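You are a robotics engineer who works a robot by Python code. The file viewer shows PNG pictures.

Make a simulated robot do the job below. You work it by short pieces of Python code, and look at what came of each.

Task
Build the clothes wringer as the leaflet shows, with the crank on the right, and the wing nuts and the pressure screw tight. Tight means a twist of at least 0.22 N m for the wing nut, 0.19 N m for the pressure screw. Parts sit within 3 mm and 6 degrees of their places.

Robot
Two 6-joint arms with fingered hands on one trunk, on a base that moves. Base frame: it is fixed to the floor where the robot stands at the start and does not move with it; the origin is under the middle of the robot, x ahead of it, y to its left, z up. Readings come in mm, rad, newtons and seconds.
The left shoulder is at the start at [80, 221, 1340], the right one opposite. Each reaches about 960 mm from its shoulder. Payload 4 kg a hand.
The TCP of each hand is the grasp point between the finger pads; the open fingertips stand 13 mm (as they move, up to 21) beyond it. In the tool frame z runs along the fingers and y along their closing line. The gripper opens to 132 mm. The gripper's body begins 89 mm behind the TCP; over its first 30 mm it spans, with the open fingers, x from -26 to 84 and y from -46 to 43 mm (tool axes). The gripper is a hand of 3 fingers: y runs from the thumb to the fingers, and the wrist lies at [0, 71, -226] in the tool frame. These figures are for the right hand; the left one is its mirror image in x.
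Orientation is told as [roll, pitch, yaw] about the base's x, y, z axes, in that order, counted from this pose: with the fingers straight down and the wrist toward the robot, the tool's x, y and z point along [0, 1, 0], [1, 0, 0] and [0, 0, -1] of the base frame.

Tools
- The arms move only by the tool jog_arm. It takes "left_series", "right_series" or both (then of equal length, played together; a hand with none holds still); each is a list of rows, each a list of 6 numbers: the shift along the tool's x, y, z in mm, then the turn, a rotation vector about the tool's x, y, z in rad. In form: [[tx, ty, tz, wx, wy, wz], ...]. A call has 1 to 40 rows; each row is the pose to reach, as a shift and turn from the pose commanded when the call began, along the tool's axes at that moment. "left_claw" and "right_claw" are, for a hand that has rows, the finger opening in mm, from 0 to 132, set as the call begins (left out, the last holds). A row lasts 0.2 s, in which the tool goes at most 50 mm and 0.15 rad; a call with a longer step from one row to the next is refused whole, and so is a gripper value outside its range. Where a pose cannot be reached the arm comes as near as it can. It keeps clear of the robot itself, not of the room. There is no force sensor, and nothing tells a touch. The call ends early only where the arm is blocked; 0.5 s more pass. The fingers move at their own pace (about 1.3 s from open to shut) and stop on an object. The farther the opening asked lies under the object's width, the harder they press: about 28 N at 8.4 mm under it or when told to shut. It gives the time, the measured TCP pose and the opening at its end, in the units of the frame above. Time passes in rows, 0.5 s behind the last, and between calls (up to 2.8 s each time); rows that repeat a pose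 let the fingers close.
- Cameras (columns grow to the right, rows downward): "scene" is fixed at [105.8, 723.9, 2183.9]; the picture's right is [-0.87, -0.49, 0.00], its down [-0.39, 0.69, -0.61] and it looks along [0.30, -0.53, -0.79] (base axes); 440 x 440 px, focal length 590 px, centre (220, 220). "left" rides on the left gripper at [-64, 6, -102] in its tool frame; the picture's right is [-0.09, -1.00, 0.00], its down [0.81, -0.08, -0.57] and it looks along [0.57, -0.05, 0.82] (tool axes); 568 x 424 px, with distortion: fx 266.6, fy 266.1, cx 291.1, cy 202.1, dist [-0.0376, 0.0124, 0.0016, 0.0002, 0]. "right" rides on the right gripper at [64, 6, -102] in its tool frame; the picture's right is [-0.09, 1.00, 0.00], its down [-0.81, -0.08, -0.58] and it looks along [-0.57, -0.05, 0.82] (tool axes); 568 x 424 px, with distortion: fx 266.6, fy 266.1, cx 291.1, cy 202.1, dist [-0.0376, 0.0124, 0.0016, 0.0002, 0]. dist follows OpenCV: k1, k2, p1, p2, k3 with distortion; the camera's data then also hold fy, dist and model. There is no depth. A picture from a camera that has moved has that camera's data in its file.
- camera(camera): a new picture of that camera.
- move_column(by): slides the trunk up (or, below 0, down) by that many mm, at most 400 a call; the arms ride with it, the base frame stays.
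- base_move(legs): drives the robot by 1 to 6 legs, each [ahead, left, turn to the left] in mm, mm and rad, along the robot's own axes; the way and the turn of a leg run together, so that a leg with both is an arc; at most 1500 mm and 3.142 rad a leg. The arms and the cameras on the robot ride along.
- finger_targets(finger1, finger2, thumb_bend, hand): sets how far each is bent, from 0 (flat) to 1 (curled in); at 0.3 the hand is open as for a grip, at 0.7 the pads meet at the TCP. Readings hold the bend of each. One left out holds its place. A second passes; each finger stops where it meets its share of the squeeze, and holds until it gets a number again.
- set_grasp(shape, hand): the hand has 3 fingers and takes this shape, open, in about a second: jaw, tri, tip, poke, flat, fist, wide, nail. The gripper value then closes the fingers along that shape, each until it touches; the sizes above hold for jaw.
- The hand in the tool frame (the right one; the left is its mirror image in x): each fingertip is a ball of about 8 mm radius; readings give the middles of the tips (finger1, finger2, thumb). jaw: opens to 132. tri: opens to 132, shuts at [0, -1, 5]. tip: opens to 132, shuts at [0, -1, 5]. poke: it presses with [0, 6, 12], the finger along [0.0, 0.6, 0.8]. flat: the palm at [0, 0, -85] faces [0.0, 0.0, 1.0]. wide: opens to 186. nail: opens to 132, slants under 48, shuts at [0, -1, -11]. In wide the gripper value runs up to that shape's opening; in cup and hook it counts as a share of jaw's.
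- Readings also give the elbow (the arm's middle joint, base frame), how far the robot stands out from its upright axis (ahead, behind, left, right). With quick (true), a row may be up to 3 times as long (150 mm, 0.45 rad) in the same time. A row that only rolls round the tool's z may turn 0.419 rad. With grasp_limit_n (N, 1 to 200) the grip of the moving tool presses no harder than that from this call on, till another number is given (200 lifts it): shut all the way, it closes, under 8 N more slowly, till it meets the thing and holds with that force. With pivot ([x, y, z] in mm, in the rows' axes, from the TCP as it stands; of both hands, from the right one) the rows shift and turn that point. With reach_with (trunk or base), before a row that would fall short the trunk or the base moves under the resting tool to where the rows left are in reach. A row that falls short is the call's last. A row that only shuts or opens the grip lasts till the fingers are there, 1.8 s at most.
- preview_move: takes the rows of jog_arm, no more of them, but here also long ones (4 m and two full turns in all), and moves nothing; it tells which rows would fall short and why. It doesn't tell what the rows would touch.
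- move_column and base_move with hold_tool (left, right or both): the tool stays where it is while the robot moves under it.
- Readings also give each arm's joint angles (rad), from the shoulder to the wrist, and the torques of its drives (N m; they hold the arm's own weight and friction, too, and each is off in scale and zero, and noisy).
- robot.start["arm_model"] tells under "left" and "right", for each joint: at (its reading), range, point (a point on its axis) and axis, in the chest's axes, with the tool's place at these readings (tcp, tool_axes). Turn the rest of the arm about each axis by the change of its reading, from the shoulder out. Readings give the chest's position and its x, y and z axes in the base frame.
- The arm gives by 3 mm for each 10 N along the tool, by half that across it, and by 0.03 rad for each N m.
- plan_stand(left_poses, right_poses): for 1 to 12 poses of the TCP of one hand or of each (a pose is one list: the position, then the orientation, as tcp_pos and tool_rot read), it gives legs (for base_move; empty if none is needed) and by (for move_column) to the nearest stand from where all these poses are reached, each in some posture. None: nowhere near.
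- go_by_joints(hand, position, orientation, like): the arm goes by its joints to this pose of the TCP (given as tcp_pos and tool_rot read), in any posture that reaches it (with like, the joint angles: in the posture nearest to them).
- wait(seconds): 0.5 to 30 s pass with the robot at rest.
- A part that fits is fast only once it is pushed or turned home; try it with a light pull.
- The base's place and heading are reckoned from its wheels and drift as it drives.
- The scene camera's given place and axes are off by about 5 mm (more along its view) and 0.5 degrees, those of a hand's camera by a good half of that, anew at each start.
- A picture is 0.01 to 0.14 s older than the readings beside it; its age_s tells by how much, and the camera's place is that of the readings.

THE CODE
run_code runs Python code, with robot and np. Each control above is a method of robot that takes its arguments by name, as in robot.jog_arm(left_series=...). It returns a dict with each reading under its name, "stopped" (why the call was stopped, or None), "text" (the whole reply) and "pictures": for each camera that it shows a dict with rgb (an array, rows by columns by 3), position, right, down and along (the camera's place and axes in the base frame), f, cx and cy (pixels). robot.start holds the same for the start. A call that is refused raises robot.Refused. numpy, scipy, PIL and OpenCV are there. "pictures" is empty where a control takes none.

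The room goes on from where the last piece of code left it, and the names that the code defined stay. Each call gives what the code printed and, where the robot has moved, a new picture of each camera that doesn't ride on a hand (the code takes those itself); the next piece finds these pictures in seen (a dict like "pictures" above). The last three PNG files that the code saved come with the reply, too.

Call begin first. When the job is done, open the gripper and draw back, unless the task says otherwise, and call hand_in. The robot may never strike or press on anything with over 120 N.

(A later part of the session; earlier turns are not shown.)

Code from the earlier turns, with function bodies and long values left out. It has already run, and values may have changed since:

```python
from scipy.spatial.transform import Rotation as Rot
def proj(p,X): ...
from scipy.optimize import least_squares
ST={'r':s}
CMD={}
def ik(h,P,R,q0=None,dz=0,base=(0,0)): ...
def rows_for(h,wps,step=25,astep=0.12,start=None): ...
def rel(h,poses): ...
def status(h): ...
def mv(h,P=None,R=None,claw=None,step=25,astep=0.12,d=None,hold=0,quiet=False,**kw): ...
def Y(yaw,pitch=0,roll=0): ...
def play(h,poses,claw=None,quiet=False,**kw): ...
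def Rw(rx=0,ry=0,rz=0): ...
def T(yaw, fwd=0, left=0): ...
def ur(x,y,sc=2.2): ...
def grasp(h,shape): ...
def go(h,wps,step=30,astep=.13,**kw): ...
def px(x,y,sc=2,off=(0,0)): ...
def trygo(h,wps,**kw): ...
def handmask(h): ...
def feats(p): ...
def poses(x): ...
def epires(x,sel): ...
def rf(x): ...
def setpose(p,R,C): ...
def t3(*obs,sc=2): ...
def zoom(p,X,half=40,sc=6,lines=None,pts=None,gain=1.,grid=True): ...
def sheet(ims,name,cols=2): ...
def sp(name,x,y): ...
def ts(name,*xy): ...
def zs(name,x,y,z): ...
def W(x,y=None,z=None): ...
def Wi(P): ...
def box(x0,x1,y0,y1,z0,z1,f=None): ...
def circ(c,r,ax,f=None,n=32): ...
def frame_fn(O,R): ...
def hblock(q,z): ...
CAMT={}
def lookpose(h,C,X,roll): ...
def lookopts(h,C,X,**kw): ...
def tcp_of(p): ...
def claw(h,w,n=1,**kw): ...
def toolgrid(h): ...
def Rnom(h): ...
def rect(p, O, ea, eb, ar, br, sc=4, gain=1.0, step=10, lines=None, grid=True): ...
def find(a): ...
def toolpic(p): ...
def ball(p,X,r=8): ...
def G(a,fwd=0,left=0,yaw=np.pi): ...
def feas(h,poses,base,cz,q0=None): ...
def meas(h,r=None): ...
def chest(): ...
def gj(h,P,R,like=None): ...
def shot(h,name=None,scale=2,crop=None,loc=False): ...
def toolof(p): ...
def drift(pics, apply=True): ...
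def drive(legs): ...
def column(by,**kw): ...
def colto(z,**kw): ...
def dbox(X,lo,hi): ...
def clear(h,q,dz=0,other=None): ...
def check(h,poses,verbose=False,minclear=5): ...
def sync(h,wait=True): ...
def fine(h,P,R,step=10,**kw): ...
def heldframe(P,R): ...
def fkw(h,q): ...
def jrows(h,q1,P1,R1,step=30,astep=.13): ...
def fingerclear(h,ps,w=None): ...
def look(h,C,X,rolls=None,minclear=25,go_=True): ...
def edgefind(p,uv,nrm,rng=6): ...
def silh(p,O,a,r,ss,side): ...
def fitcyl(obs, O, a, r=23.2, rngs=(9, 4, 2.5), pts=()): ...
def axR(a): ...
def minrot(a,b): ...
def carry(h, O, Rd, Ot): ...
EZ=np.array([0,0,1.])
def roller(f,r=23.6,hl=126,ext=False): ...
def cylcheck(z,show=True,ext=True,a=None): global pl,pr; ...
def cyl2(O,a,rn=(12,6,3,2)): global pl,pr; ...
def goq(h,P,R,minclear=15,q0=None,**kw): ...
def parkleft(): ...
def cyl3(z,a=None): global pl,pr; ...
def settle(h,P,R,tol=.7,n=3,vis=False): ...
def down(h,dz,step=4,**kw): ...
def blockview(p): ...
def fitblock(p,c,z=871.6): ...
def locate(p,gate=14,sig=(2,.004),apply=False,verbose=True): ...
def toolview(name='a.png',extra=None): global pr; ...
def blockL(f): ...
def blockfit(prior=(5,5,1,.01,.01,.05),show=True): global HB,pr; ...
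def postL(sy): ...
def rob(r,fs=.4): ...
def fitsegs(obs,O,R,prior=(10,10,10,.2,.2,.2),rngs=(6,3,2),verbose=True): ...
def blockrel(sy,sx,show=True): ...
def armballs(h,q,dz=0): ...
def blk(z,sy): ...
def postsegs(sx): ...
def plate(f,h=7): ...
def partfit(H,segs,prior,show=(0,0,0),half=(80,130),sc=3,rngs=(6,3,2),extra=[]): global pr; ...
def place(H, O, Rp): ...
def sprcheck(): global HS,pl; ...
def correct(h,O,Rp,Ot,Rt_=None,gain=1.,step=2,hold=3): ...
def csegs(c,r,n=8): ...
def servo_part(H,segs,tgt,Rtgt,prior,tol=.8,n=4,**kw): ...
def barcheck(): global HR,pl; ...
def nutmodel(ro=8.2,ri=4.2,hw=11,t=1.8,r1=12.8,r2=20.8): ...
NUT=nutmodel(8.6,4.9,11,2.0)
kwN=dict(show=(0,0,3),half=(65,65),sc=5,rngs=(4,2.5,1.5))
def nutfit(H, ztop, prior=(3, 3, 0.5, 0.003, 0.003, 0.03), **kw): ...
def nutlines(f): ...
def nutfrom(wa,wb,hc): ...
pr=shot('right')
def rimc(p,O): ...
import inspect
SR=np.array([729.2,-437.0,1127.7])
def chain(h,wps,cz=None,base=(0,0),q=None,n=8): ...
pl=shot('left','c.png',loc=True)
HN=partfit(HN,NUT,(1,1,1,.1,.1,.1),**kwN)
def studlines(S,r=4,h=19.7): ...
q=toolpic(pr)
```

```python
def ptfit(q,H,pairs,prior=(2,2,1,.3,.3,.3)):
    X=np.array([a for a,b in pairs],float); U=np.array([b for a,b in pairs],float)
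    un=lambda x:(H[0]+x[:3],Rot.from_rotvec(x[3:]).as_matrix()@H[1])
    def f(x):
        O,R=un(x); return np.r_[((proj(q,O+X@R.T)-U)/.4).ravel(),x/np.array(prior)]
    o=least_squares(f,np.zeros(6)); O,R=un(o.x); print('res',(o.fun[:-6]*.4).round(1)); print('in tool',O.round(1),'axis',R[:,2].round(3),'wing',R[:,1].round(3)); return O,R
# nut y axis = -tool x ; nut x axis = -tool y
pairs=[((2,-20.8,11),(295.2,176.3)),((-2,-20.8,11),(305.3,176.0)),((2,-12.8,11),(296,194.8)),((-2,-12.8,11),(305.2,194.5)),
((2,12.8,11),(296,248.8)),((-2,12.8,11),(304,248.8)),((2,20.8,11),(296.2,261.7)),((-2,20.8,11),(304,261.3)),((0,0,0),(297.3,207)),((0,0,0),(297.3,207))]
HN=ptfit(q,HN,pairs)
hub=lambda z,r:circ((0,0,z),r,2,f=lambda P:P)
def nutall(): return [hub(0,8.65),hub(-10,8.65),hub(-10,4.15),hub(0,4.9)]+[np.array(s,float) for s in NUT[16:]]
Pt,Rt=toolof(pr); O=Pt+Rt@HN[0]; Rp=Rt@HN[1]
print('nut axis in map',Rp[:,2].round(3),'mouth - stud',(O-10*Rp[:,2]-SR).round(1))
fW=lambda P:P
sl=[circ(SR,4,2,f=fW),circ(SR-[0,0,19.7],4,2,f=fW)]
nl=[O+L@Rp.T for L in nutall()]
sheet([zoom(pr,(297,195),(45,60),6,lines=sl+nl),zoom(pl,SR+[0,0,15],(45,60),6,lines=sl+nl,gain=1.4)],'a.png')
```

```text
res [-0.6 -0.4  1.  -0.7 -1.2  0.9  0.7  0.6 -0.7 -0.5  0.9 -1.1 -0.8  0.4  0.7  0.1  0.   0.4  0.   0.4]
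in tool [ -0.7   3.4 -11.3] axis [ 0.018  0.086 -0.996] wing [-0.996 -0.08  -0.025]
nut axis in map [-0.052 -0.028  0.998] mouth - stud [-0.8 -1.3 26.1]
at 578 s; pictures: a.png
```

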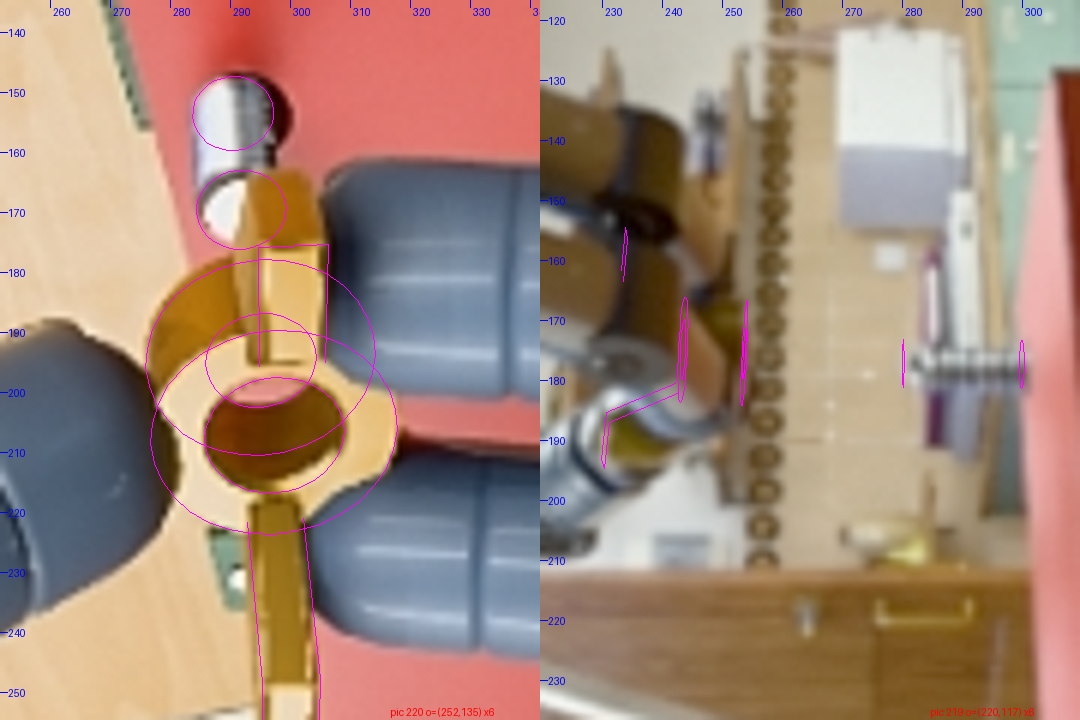

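```python
c=CAMT['right'][0]; HN=(c+(HN[0]-c)*(-12.5-c[2])/(HN[0][2]-c[2]),HN[1]); print(HN[0])
def nutstate(S):
    Pt,Rt=toolof(pr); O=Pt+Rt@HN[0]; Rp=Rt@HN[1]; M=O-10*Rp[:,2]
    print('nut axis in map',Rp[:,2].round(3),'mouth - stud',(M-S).round(1)); return M,Rp
M,Rp=nutstate(SR)
Rd=minrot(Rp[:,2],EZ) if True else None
print(np.round(Rd,3) if hasattr(Rd,'shape') else Rd)
Pt,Rt=toolof(pr); P,R=CMD['right']
Pn=P+(SR+[0,0,4]-M)+(Rd-np.eye(3))@(Pt-M)
print(Pn-P, check('right',[(Pn,Rd@R)],verbose=True))
```

```text
[  0.126   3.411 -12.5  ]
nut axis in map [-0.052 -0.028  0.998] mouth - stud [-0.9 -2.2 27.3]
[[ 0.999 -0.001  0.052]
 [-0.001  1.     0.028]
 [-0.052 -0.028  0.998]]
0 [-0.12  0.54  0.    1.37 -0.19 -1.33 -2.87] 0.0 0.14 (90, 'sideR')
[  0.798   2.154 -23.423] True
at 578 s; pictures: none, as the robot has not moved
```

```python
ps=rows_for('right',[(Pn+[0,0,10],Rd@R),(Pn,Rd@R)],5,.03)
play('right',ps+[ps[-1]]*1)
pr=shot('right',loc=True); q=toolpic(pr); pl=shot('left')
print(ST['r']['right_fingertips'])
M,Rp=nutstate(SR); O=M+10*Rp[:,2]; nl=[O+L@Rp.T for L in nutall()]
sheet([zoom(pr,(297,210),(40,60),6,lines=sl+nl),zoom(pr,(297,210),(40,60),6,gain=.8),zoom(pl,SR+[0,0,5],(40,60),6,gain=1.4)],'a.png',3)
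```

```text
[580s] right P=[ 731.8 -438.  1129. ] rpy=[ 0.017 -0.084  2.968] w=8.4 dP=[-0.9 -3.5 -0.5] dR=[ 0.005 -0.003 -0.002] q=[-0.12  0.53  0.    1.4  -0.18 -1.33 -2.87] stop=None
locate pic 221: n=42/68 near=32 dC=[-1.3  0.3 -0.5] dR(mrad)=[-0.3  0.5  1.1] sd=[0.4 0.4 0.5 1.1 0.7 0.6]
pic 221 [ 721.6 -499.5 1231. ]
pic 222 [ 523.2 -268.9 1135.7]
[[11.6, 12.9, -10.9], [-11.4, 10.6, -10.3], [0.2, -12.9, -12.3]]
nut axis in map [-0.001 -0.002  1.   ] mouth - stud [-0.6  0.8  3.2]
at 580 s; pictures: scene, a.png
```

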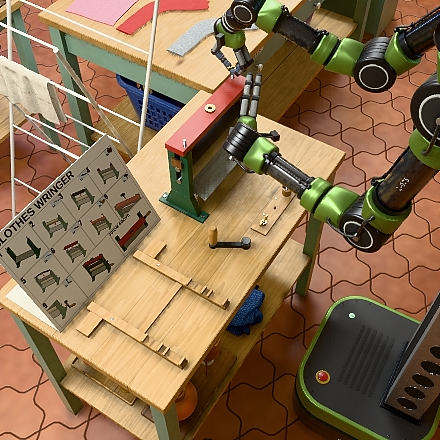

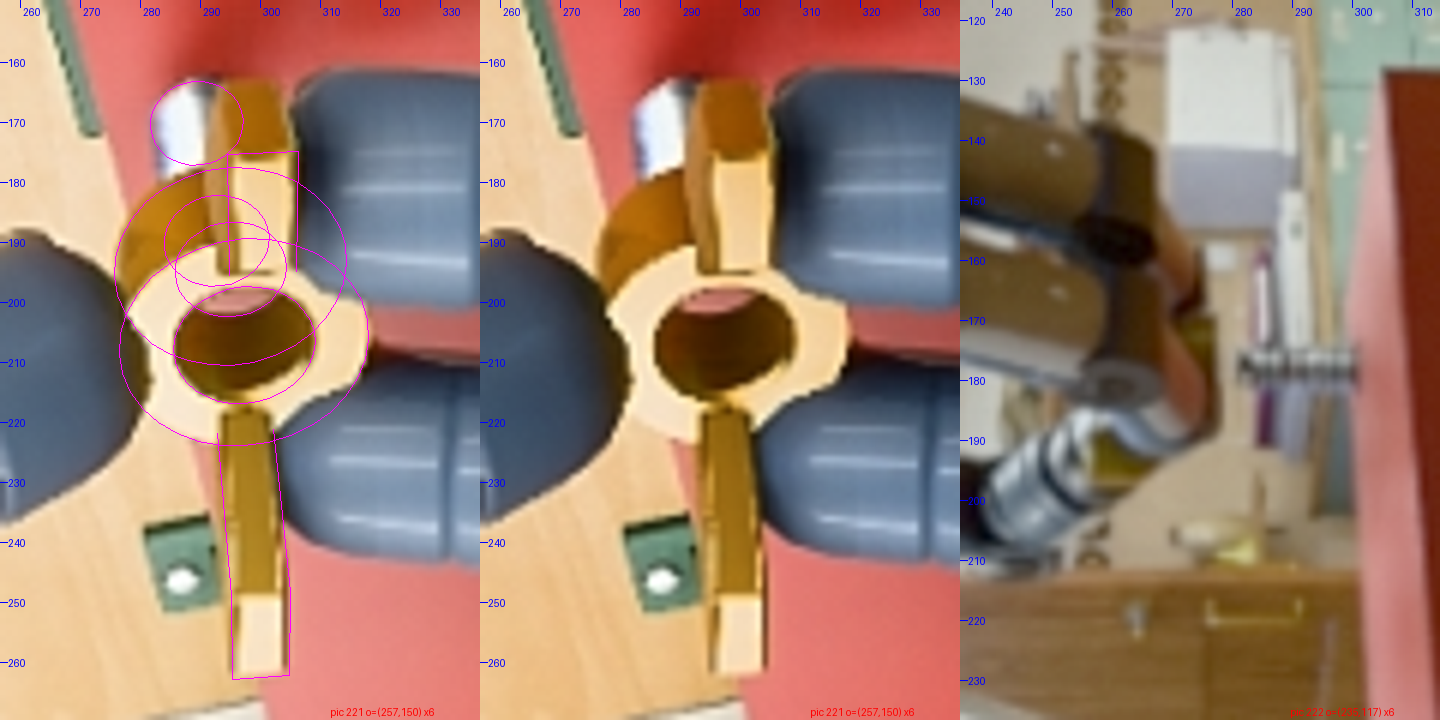

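```python
def nutview(S,name='a.png'):
    global pr,pl,M,Rp,q
    pr=shot('right',loc=True); q=toolpic(pr); pl=shot('left')
    print(ST['r']['right_fingertips'],ST['r']['right_joint torques'])
    M,Rp=nutstate(S); O=M+10*Rp[:,2]; nl=[O+L@Rp.T for L in nutall()]; sl=[circ(S,4,2,f=fW),circ(S-[0,0,19.7],4,2,f=fW)]
    sheet([zoom(pr,(297,210),(40,60),6,lines=sl+nl),zoom(pr,(297,210),(40,60),6,gain=.8),zoom(pl,S+[0,0,5],(40,60),6,gain=1.4)],name,3)
mv('right',d=[.45,-.6,-2.5],step=1.3,hold=1)
nutview(SR)
```

```text
[581s] right P=[ 732.5 -438.4 1127. ] rpy=[ 0.017 -0.084  2.968] w=8.4 dP=[-0.7 -3.3 -0. ] dR=[ 0.005 -0.003 -0.002] q=[-0.12  0.52  0.    1.39 -0.18 -1.33 -2.87] stop=None
locate pic 223: n=44/63 near=33 dC=[-0.9 -0.1 -0.2] dR(mrad)=[1.3 0.4 1. ] sd=[0.5 0.4 0.5 1.1 0.8 0.6]
pic 223 [ 722.1 -500.2 1228.6]
pic 224 [ 523.2 -269.  1135.7]
[[11.6, 12.9, -10.9], [-11.4, 10.6, -10.3], [0.2, -12.9, -12.3]] [-0.91, 17.9, 0.92, 7.7, -0.07, 0.6, 0.06]
nut axis in map [ 0.    -0.003  1.   ] mouth - stud [-0.2  0.1  0.9]
at 581 s; pictures: scene, a.png
```

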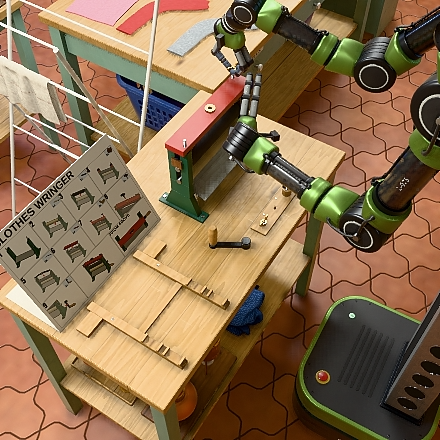

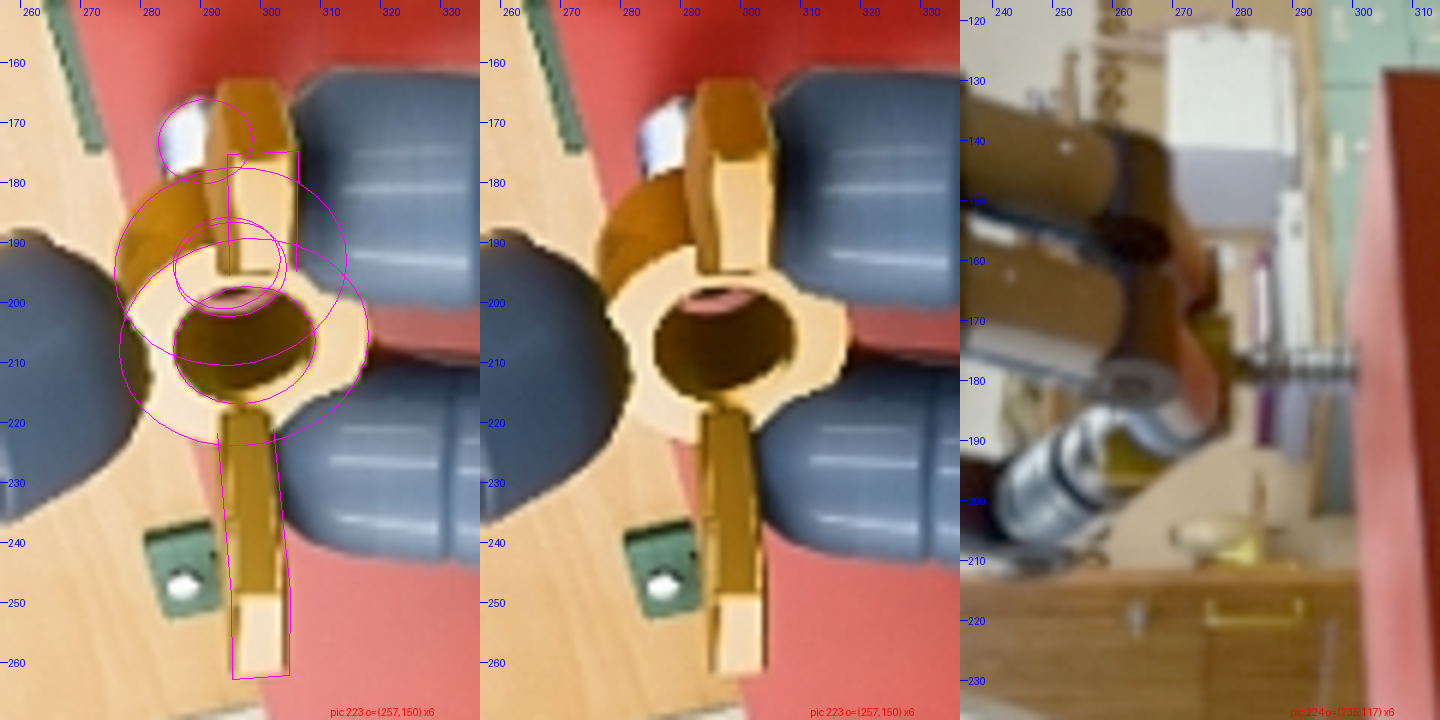

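```python
mv('right',d=[0,0,-3],step=1.2,hold=1)
nutview(SR)
```

```text
[582s] right P=[ 731.3 -439.2 1123.9] rpy=[ 0.017 -0.084  2.969] w=8.6 dP=[-1.9 -4.1 -0.1] dR=[ 0.005 -0.003 -0.001] q=[-0.12  0.52  0.    1.39 -0.18 -1.32 -2.87] stop=None
locate pic 225: n=33/55 near=26 dC=[-0.6 -0.6  1. ] dR(mrad)=[0.3 0.1 2.6] sd=[0.5 0.5 0.6 1.3 0.8 0.7]
pic 225 [ 722.3 -500.2 1227.4]
pic 226 [ 523.1 -268.9 1135.8]
[[11.6, 12.9, -10.9], [-12.3, 10.1, -10.9], [0.2, -12.9, -12.3]] [-0.64, 17.55, 0.88, 7.67, -0.14, 0.52, 0.01]
nut axis in map [-0.001 -0.002  1.   ] mouth - stud [ 0.1  0.  -0.4]
at 582 s; pictures: scene, a.png
```

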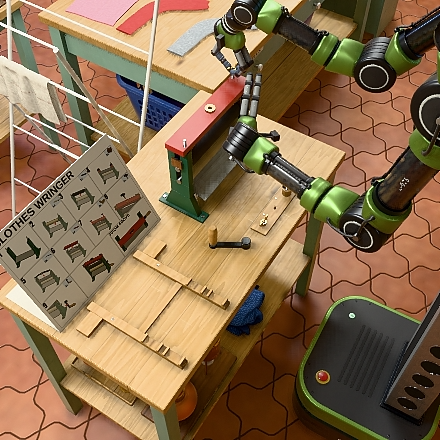

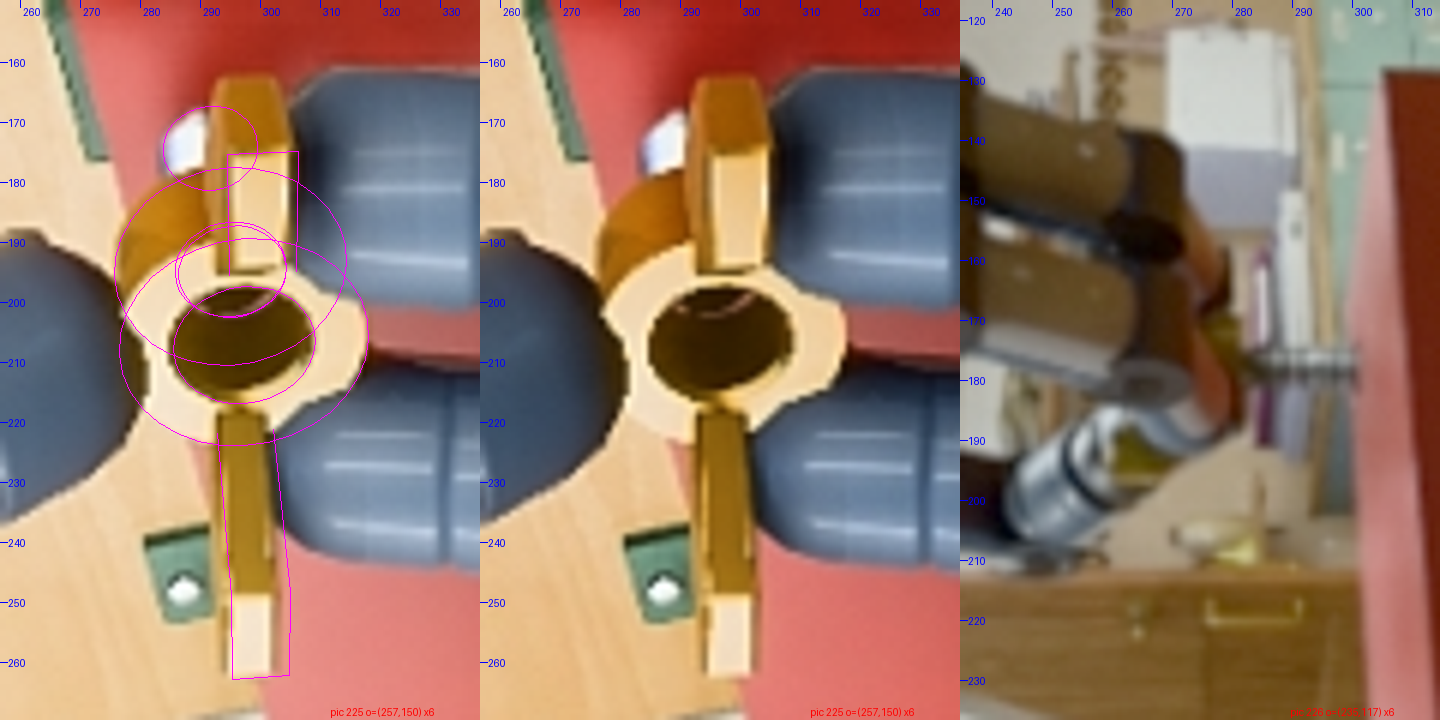

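```python
mv('right',d=[0,0,-2],step=1,hold=1)
nutview(SR)
```

```text
[583s] right P=[ 732.3 -437.2 1121. ] rpy=[ 0.017 -0.084  2.969] w=8.1 dP=[-0.9 -2.1 -1. ] dR=[ 0.005 -0.003 -0.001] q=[-0.12  0.52  0.    1.38 -0.18 -1.31 -2.87] stop=None
locate pic 227: n=30/53 near=25 dC=[-0.7  1.1 -0. ] dR(mrad)=[0.5 0.8 2.2] sd=[0.5 0.4 0.5 1.2 0.9 0.7]
pic 227 [ 721.  -499.5 1223.1]
pic 228 [ 523.4 -268.8 1135.6]
[[11.6, 12.9, -10.9], [-11.4, 11.3, -10.6], [0.1, -12.8, -12.6]] [0.02, 16.9, 0.84, 7.14, -0.18, 0.27, -0.09]
nut axis in map [-0.002 -0.002  1.   ] mouth - stud [-1.1  0.7 -4.6]
at 583 s; pictures: scene, a.png
```

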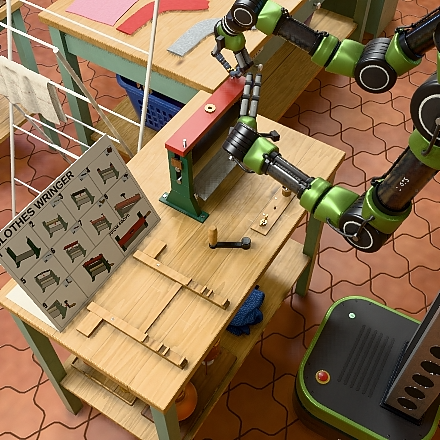

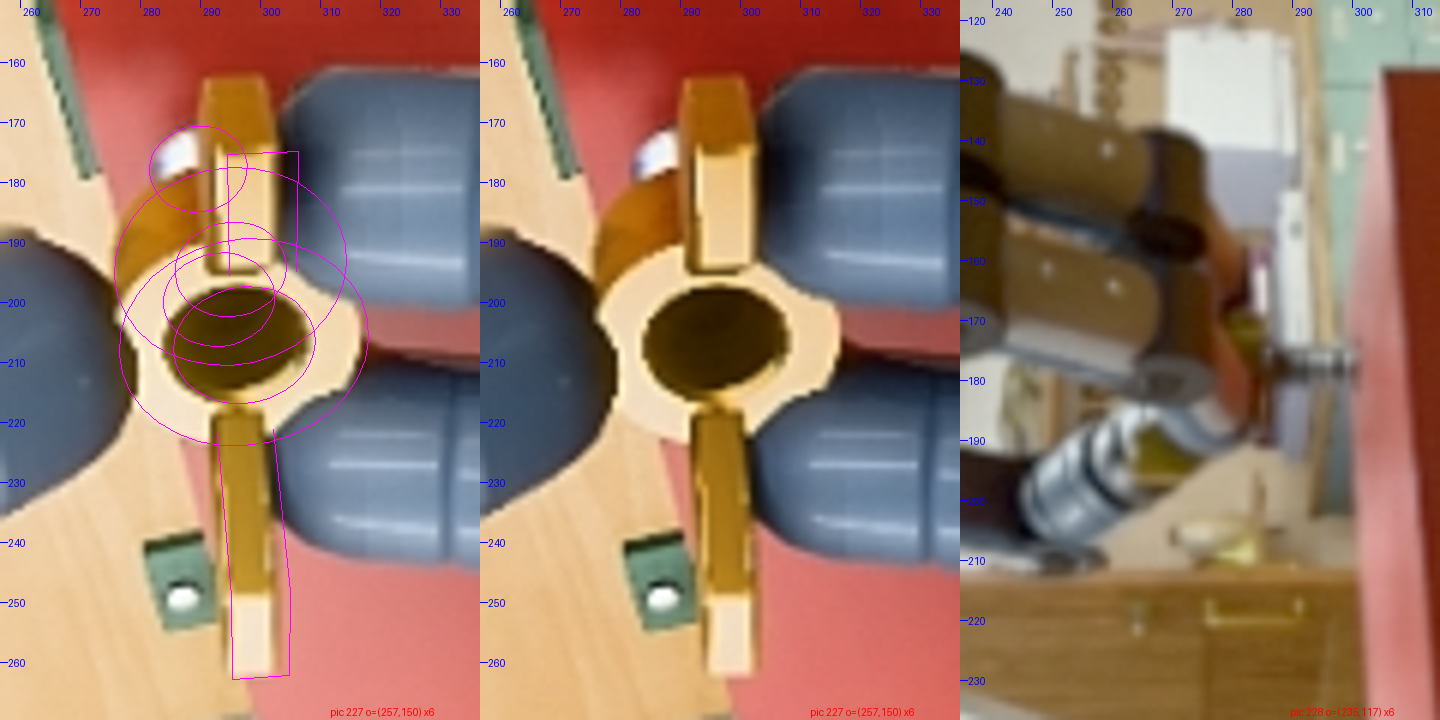

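```python
mv('right',d=[.7,-.4,-2],step=1,hold=1)
nutview(SR)
```

```text
[584s] right P=[ 731.4 -439.  1121.4] rpy=[ 0.017 -0.084  2.969] w=8.1 dP=[-2.5 -3.5  1.4] dR=[ 0.005 -0.003 -0.001] q=[-0.12  0.52  0.    1.38 -0.18 -1.31 -2.87] stop=None
locate pic 229: n=33/55 near=28 dC=[-1.2  1.3 -0.3] dR(mrad)=[-0.5 -0.2  0.6] sd=[0.5 0.5 0.5 1.3 0.8 0.7]
pic 229 [ 721.3 -499.9 1222.5]
pic 230 [ 523.  -268.7 1135.7]
[[11.6, 12.9, -10.9], [-11.4, 11.3, -10.6], [0.1, -12.8, -12.6]] [0.35, 18.38, 0.59, 6.81, -0.3, 0.45, -0.15]
nut axis in map [-0.001 -0.002  1.   ] mouth - stud [-0.9  0.3 -5.3]
at 584 s; pictures: scene, a.png
```

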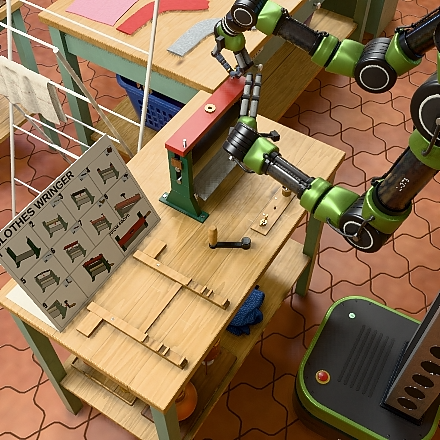

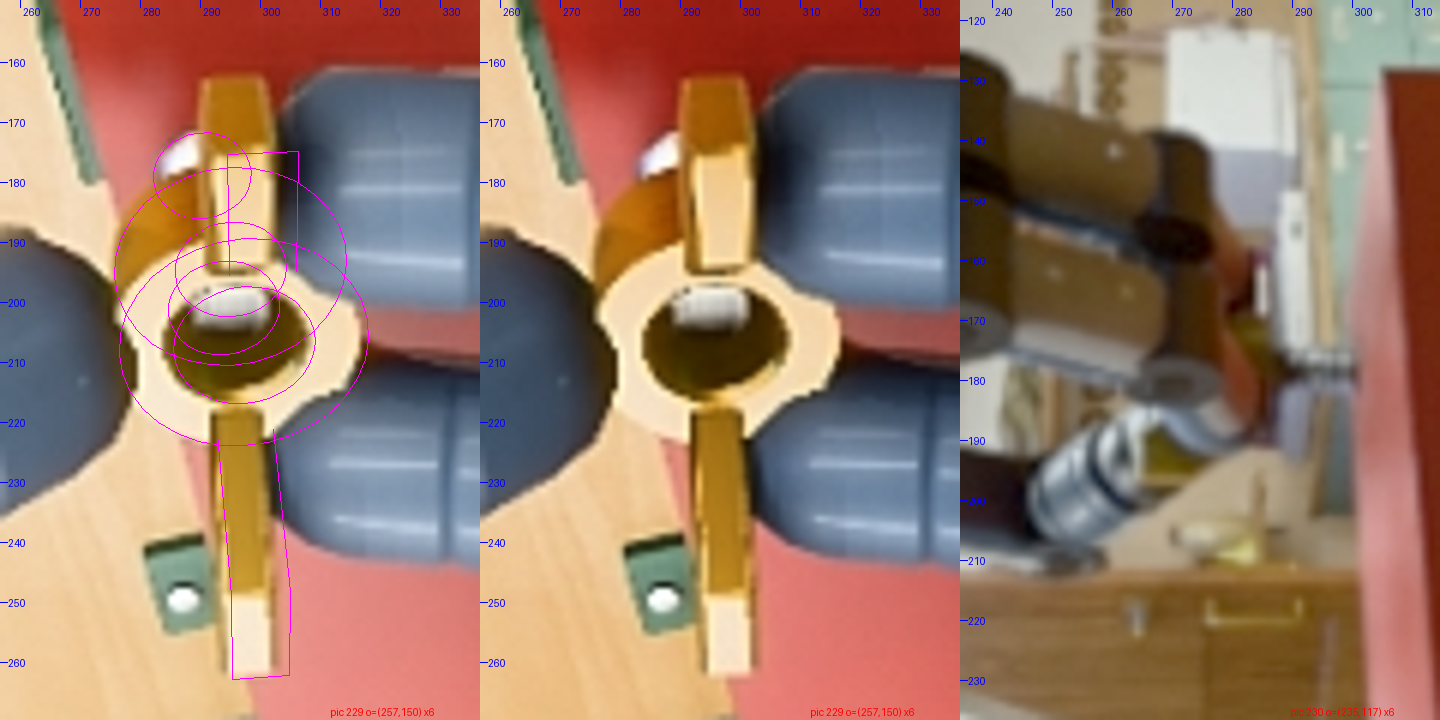

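```python
mv('right',d=[.2,0,-2],step=1,hold=1)
nutview(SR)
```

```text
[585s] right P=[ 732.7 -438.5 1117. ] rpy=[ 0.017 -0.084  2.969] w=8.7 dP=[-1.4 -3.  -1. ] dR=[ 0.005 -0.003 -0.001] q=[-0.12  0.52  0.    1.37 -0.18 -1.3  -2.87] stop=None
locate pic 231: n=41/54 near=36 dC=[-0.   1.  -0.6] dR(mrad)=[-0.2  1.   0.7] sd=[0.5 0.5 0.6 1.4 0.9 0.7]
pic 231 [ 723. -500. 1220.]
pic 232 [ 523.2 -268.9 1135.7]
[[11.6, 12.9, -10.9], [-12.2, 11.8, -9.7], [-0.9, -12.0, -13.7]] [-0.2, 18.87, 0.71, 7.83, -0.2, 0.67, -0.03]
nut axis in map [-0.    -0.002  1.   ] mouth - stud [ 0.7  0.2 -7.8]
at 585 s; pictures: scene, a.png
```

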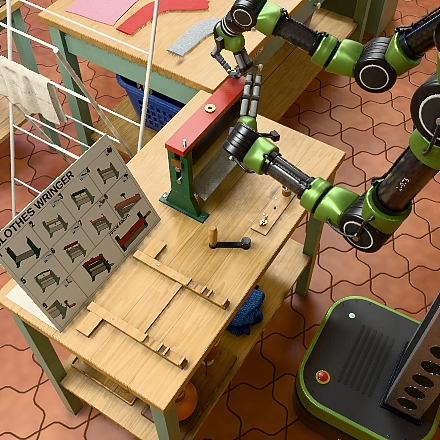

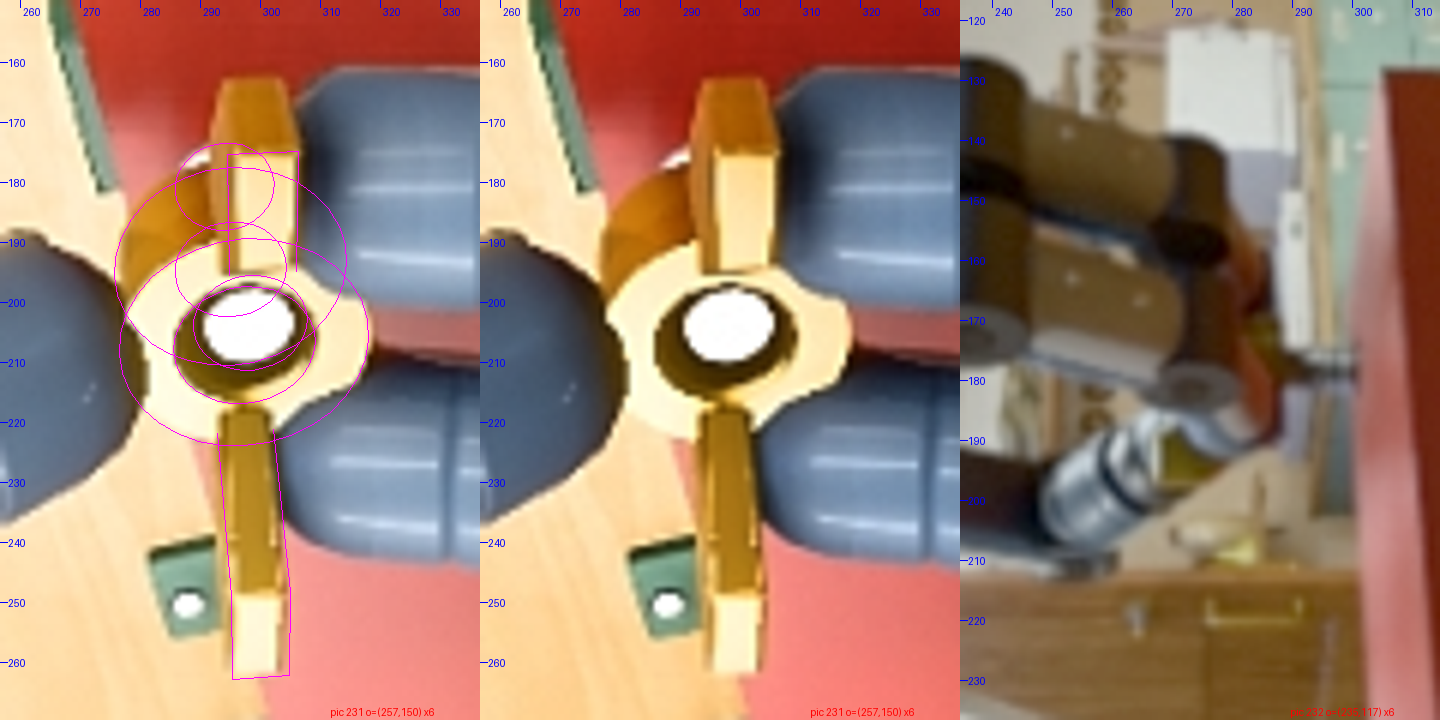

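```python
for i in range(2):
    mv('right',d=[-.2,0,-2.2],step=1.1,hold=1)
    nutview(SR,'ab'[i]+'.png')
```

```text
[586s] right P=[ 733.3 -437.9 1115.2] rpy=[ 0.017 -0.084  2.969] w=8.7 dP=[-0.6 -2.4 -0.6] dR=[ 0.005 -0.003 -0.001] q=[-0.12  0.52  0.    1.36 -0.18 -1.3  -2.86] stop=None
locate pic 233: n=31/57 near=24 dC=[-1.2  0.4  0.3] dR(mrad)=[-0.7  0.5  0.4] sd=[0.5 0.5 0.6 1.3 0.8 0.7]
pic 233 [ 722.5 -499.7 1217.8]
pic 234 [ 523.2 -268.7 1135.8]
[[11.6, 12.9, -10.9], [-11.9, 11.2, -11.3], [-0.5, -12.9, -13.0]] [0.37, 18.63, 0.76, 7.05, -0.27, 0.63, -0.1]
nut axis in map [-0.    -0.001  1.   ] mouth - stud [  0.2   0.5 -10. ]
[587s] right P=[ 732.  -438.6 1113.3] rpy=[ 0.017 -0.083  2.968] w=8.7 dP=[-1.7 -3.1 -0.3] dR=[ 0.005 -0.004 -0.002] q=[-0.12  0.52  0.    1.36 -0.18 -1.29 -2.86] stop=None
locate pic 235: n=31/62 near=24 dC=[-0.3  0.9 -0.1] dR(mrad)=[-0.5 -1.   0.5] sd=[0.5 0.5 0.6 1.3 0.8 0.7]
pic 235 [ 722.5 -500.2 1216. ]
pic 236 [ 522.9 -269.2 1136.5]
[[11.6, 12.9, -10.9], [-11.9, 11.2, -11.3], [-0.5, -12.9, -13.0]] [1.09, 17.44, 0.89, 7.24, -0.49, 0.29, -0.28]
nut axis in map [-0.001 -0.003  1.   ] mouth - stud [  0.3   0.1 -11.7]
at 587 s; pictures: scene, a.png, b.png
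```

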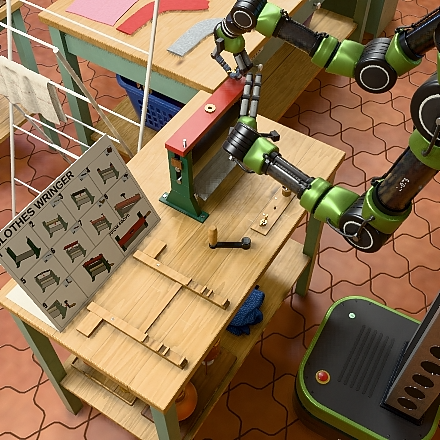

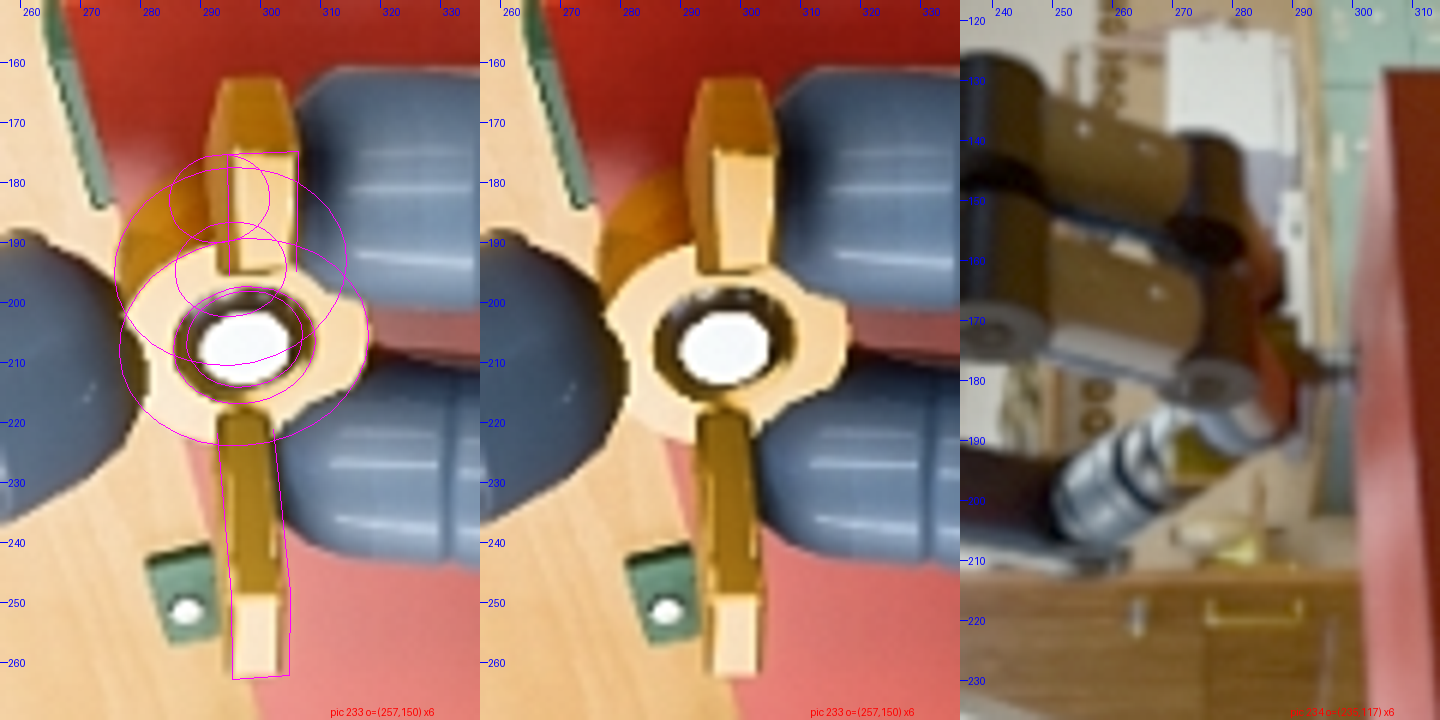

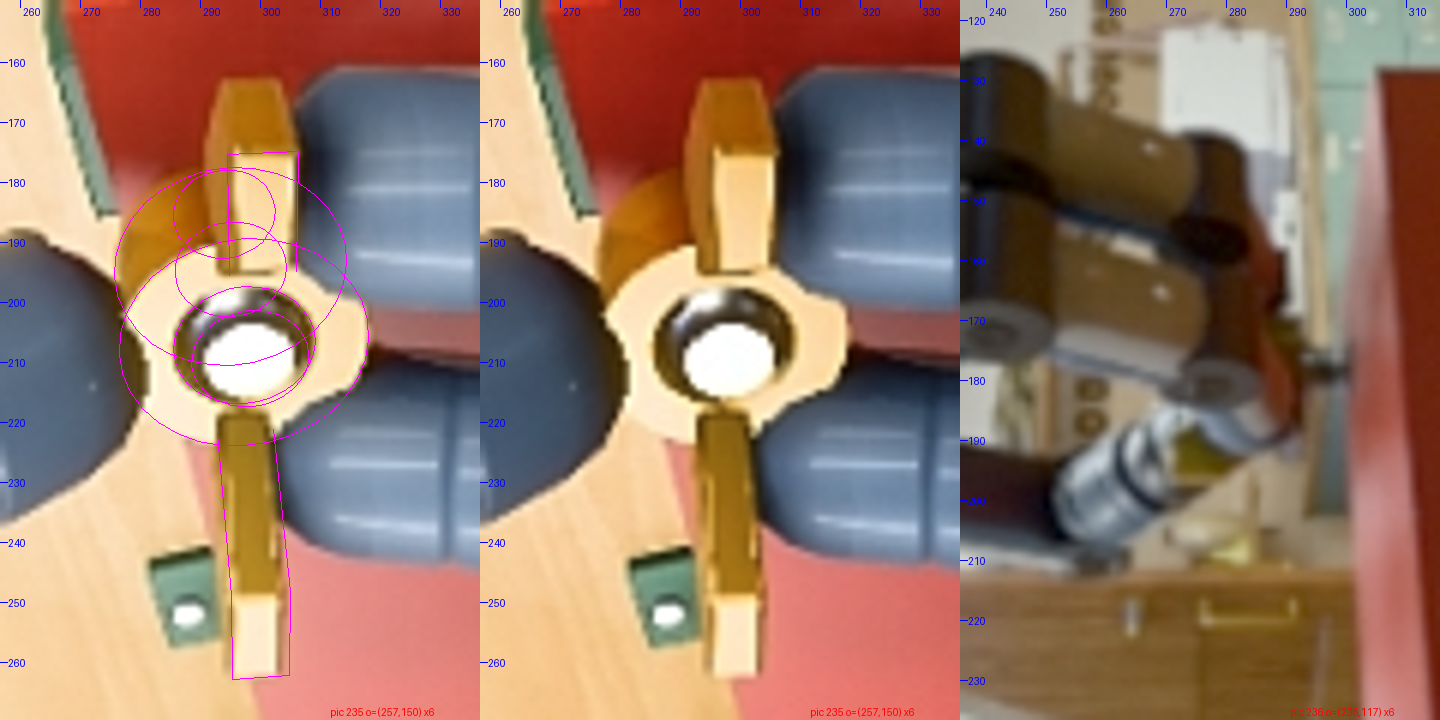

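```python
for i in range(2):
    mv('right',d=[0,0,-2.0],step=1.,hold=1)
    nutview(SR,'ab'[i]+'.png')
```

```text
[588s] right P=[ 733.8 -437.4 1111.2] rpy=[ 0.018 -0.085  2.967] w=7.8 dP=[ 0.1 -1.9 -0.4] dR=[ 0.004 -0.002 -0.003] q=[-0.12  0.52  0.    1.36 -0.19 -1.29 -2.86] stop=None
locate pic 237: n=31/59 near=27 dC=[-0.7  0.9  0.6] dR(mrad)=[-1.4  0.9  0.9] sd=[0.5 0.5 0.6 1.4 0.9 0.7]
pic 237 [ 722.2 -498.9 1213.9]
pic 238 [ 523.1 -269.2 1136.5]
[[11.6, 12.9, -10.9], [-11.2, 11.0, -9.4], [-0.5, -12.9, -13.0]] [0.72, 17.73, 0.81, 7.67, -0.47, 0.47, -0.19]
nut axis in map [-0. -0.  1.] mouth - stud [ -0.1   1.1 -14. ]
[589s] right P=[ 734.1 -437.4 1110.9] rpy=[ 0.017 -0.085  2.968] w=7.6 dP=[ 0.4 -1.9  1.3] dR=[ 0.005 -0.002 -0.002] q=[-0.12  0.52  0.    1.35 -0.19 -1.28 -2.86] stop=None
locate pic 239: n=31/49 near=26 dC=[-1.1  0.1 -0.3] dR(mrad)=[1.  0.9 0.2] sd=[0.5 0.5 0.6 1.4 0.8 0.7]
pic 239 [ 721.9 -499.8 1212.6]
pic 240 [ 522.6 -269.3 1136.6]
[[11.6, 12.9, -10.9], [-11.2, 11.0, -9.4], [0.5, -12.7, -11.5]] [0.64, 17.77, 0.77, 6.39, -0.45, 0.57, -0.17]
nut axis in map [-0.001 -0.003  1.   ] mouth - stud [ -0.3   0.5 -15.1]
at 589 s; pictures: scene, a.png, b.png
```

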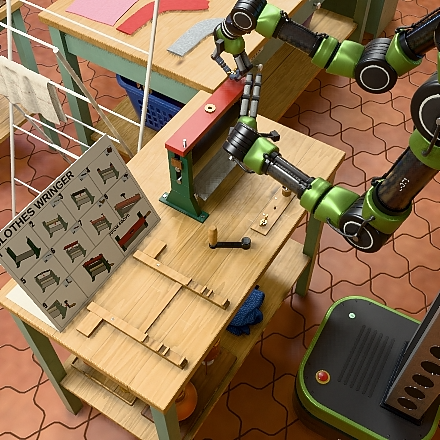

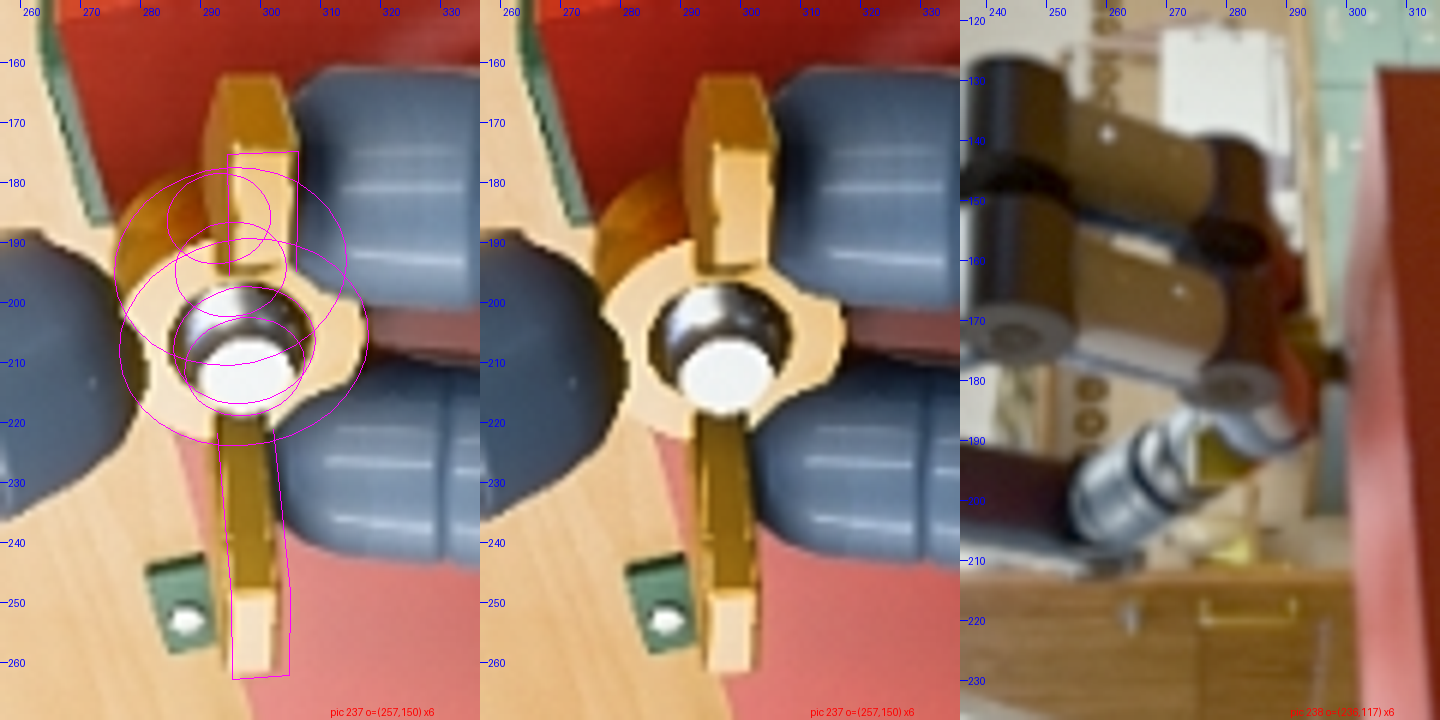

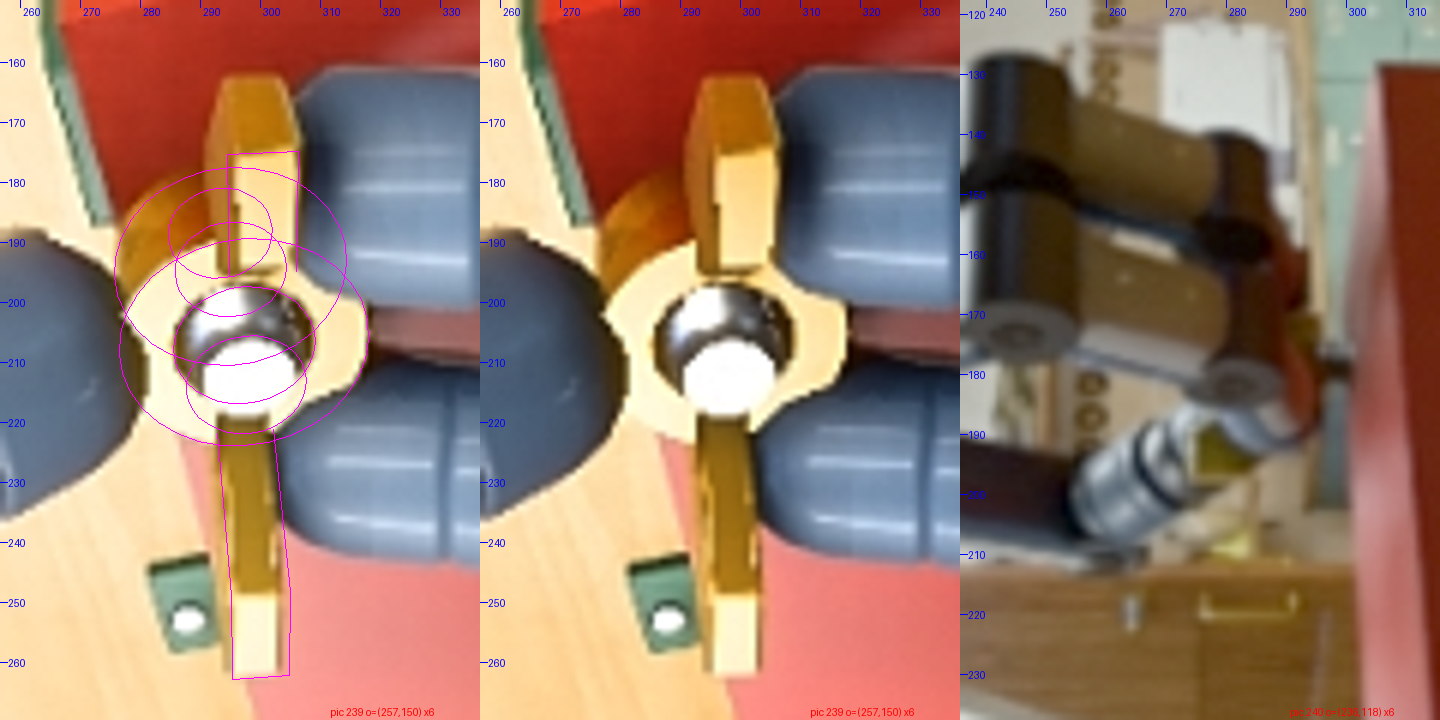

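```python
mv('right',d=[0,0,-1.5],step=.8,hold=1)
nutview(SR)
```

```text
[589s] right P=[ 731.4 -438.1 1109.7] rpy=[ 0.017 -0.085  2.97 ] w=7.9 dP=[-2.3 -2.6  1.6] dR=[ 0.005 -0.002 -0.   ] q=[-0.12  0.52  0.    1.35 -0.18 -1.28 -2.86] stop=None
locate pic 241: n=30/47 near=25 dC=[-0.6 -0.3 -1.4] dR(mrad)=[2.3 0.5 1.1] sd=[0.5 0.5 0.6 1.5 0.8 0.8]
pic 241 [ 721.9 -499.8 1212.1]
pic 242 [ 522.6 -269.1 1136.6]
[[11.6, 12.9, -10.9], [-12.0, 10.9, -11.3], [0.5, -12.7, -11.5]] [0.9, 15.23, 0.75, 5.49, -0.42, 0.53, -0.17]
nut axis in map [-0.002 -0.003  1.   ] mouth - stud [ -0.1   0.5 -15.7]
at 589 s; pictures: scene, a.png
```

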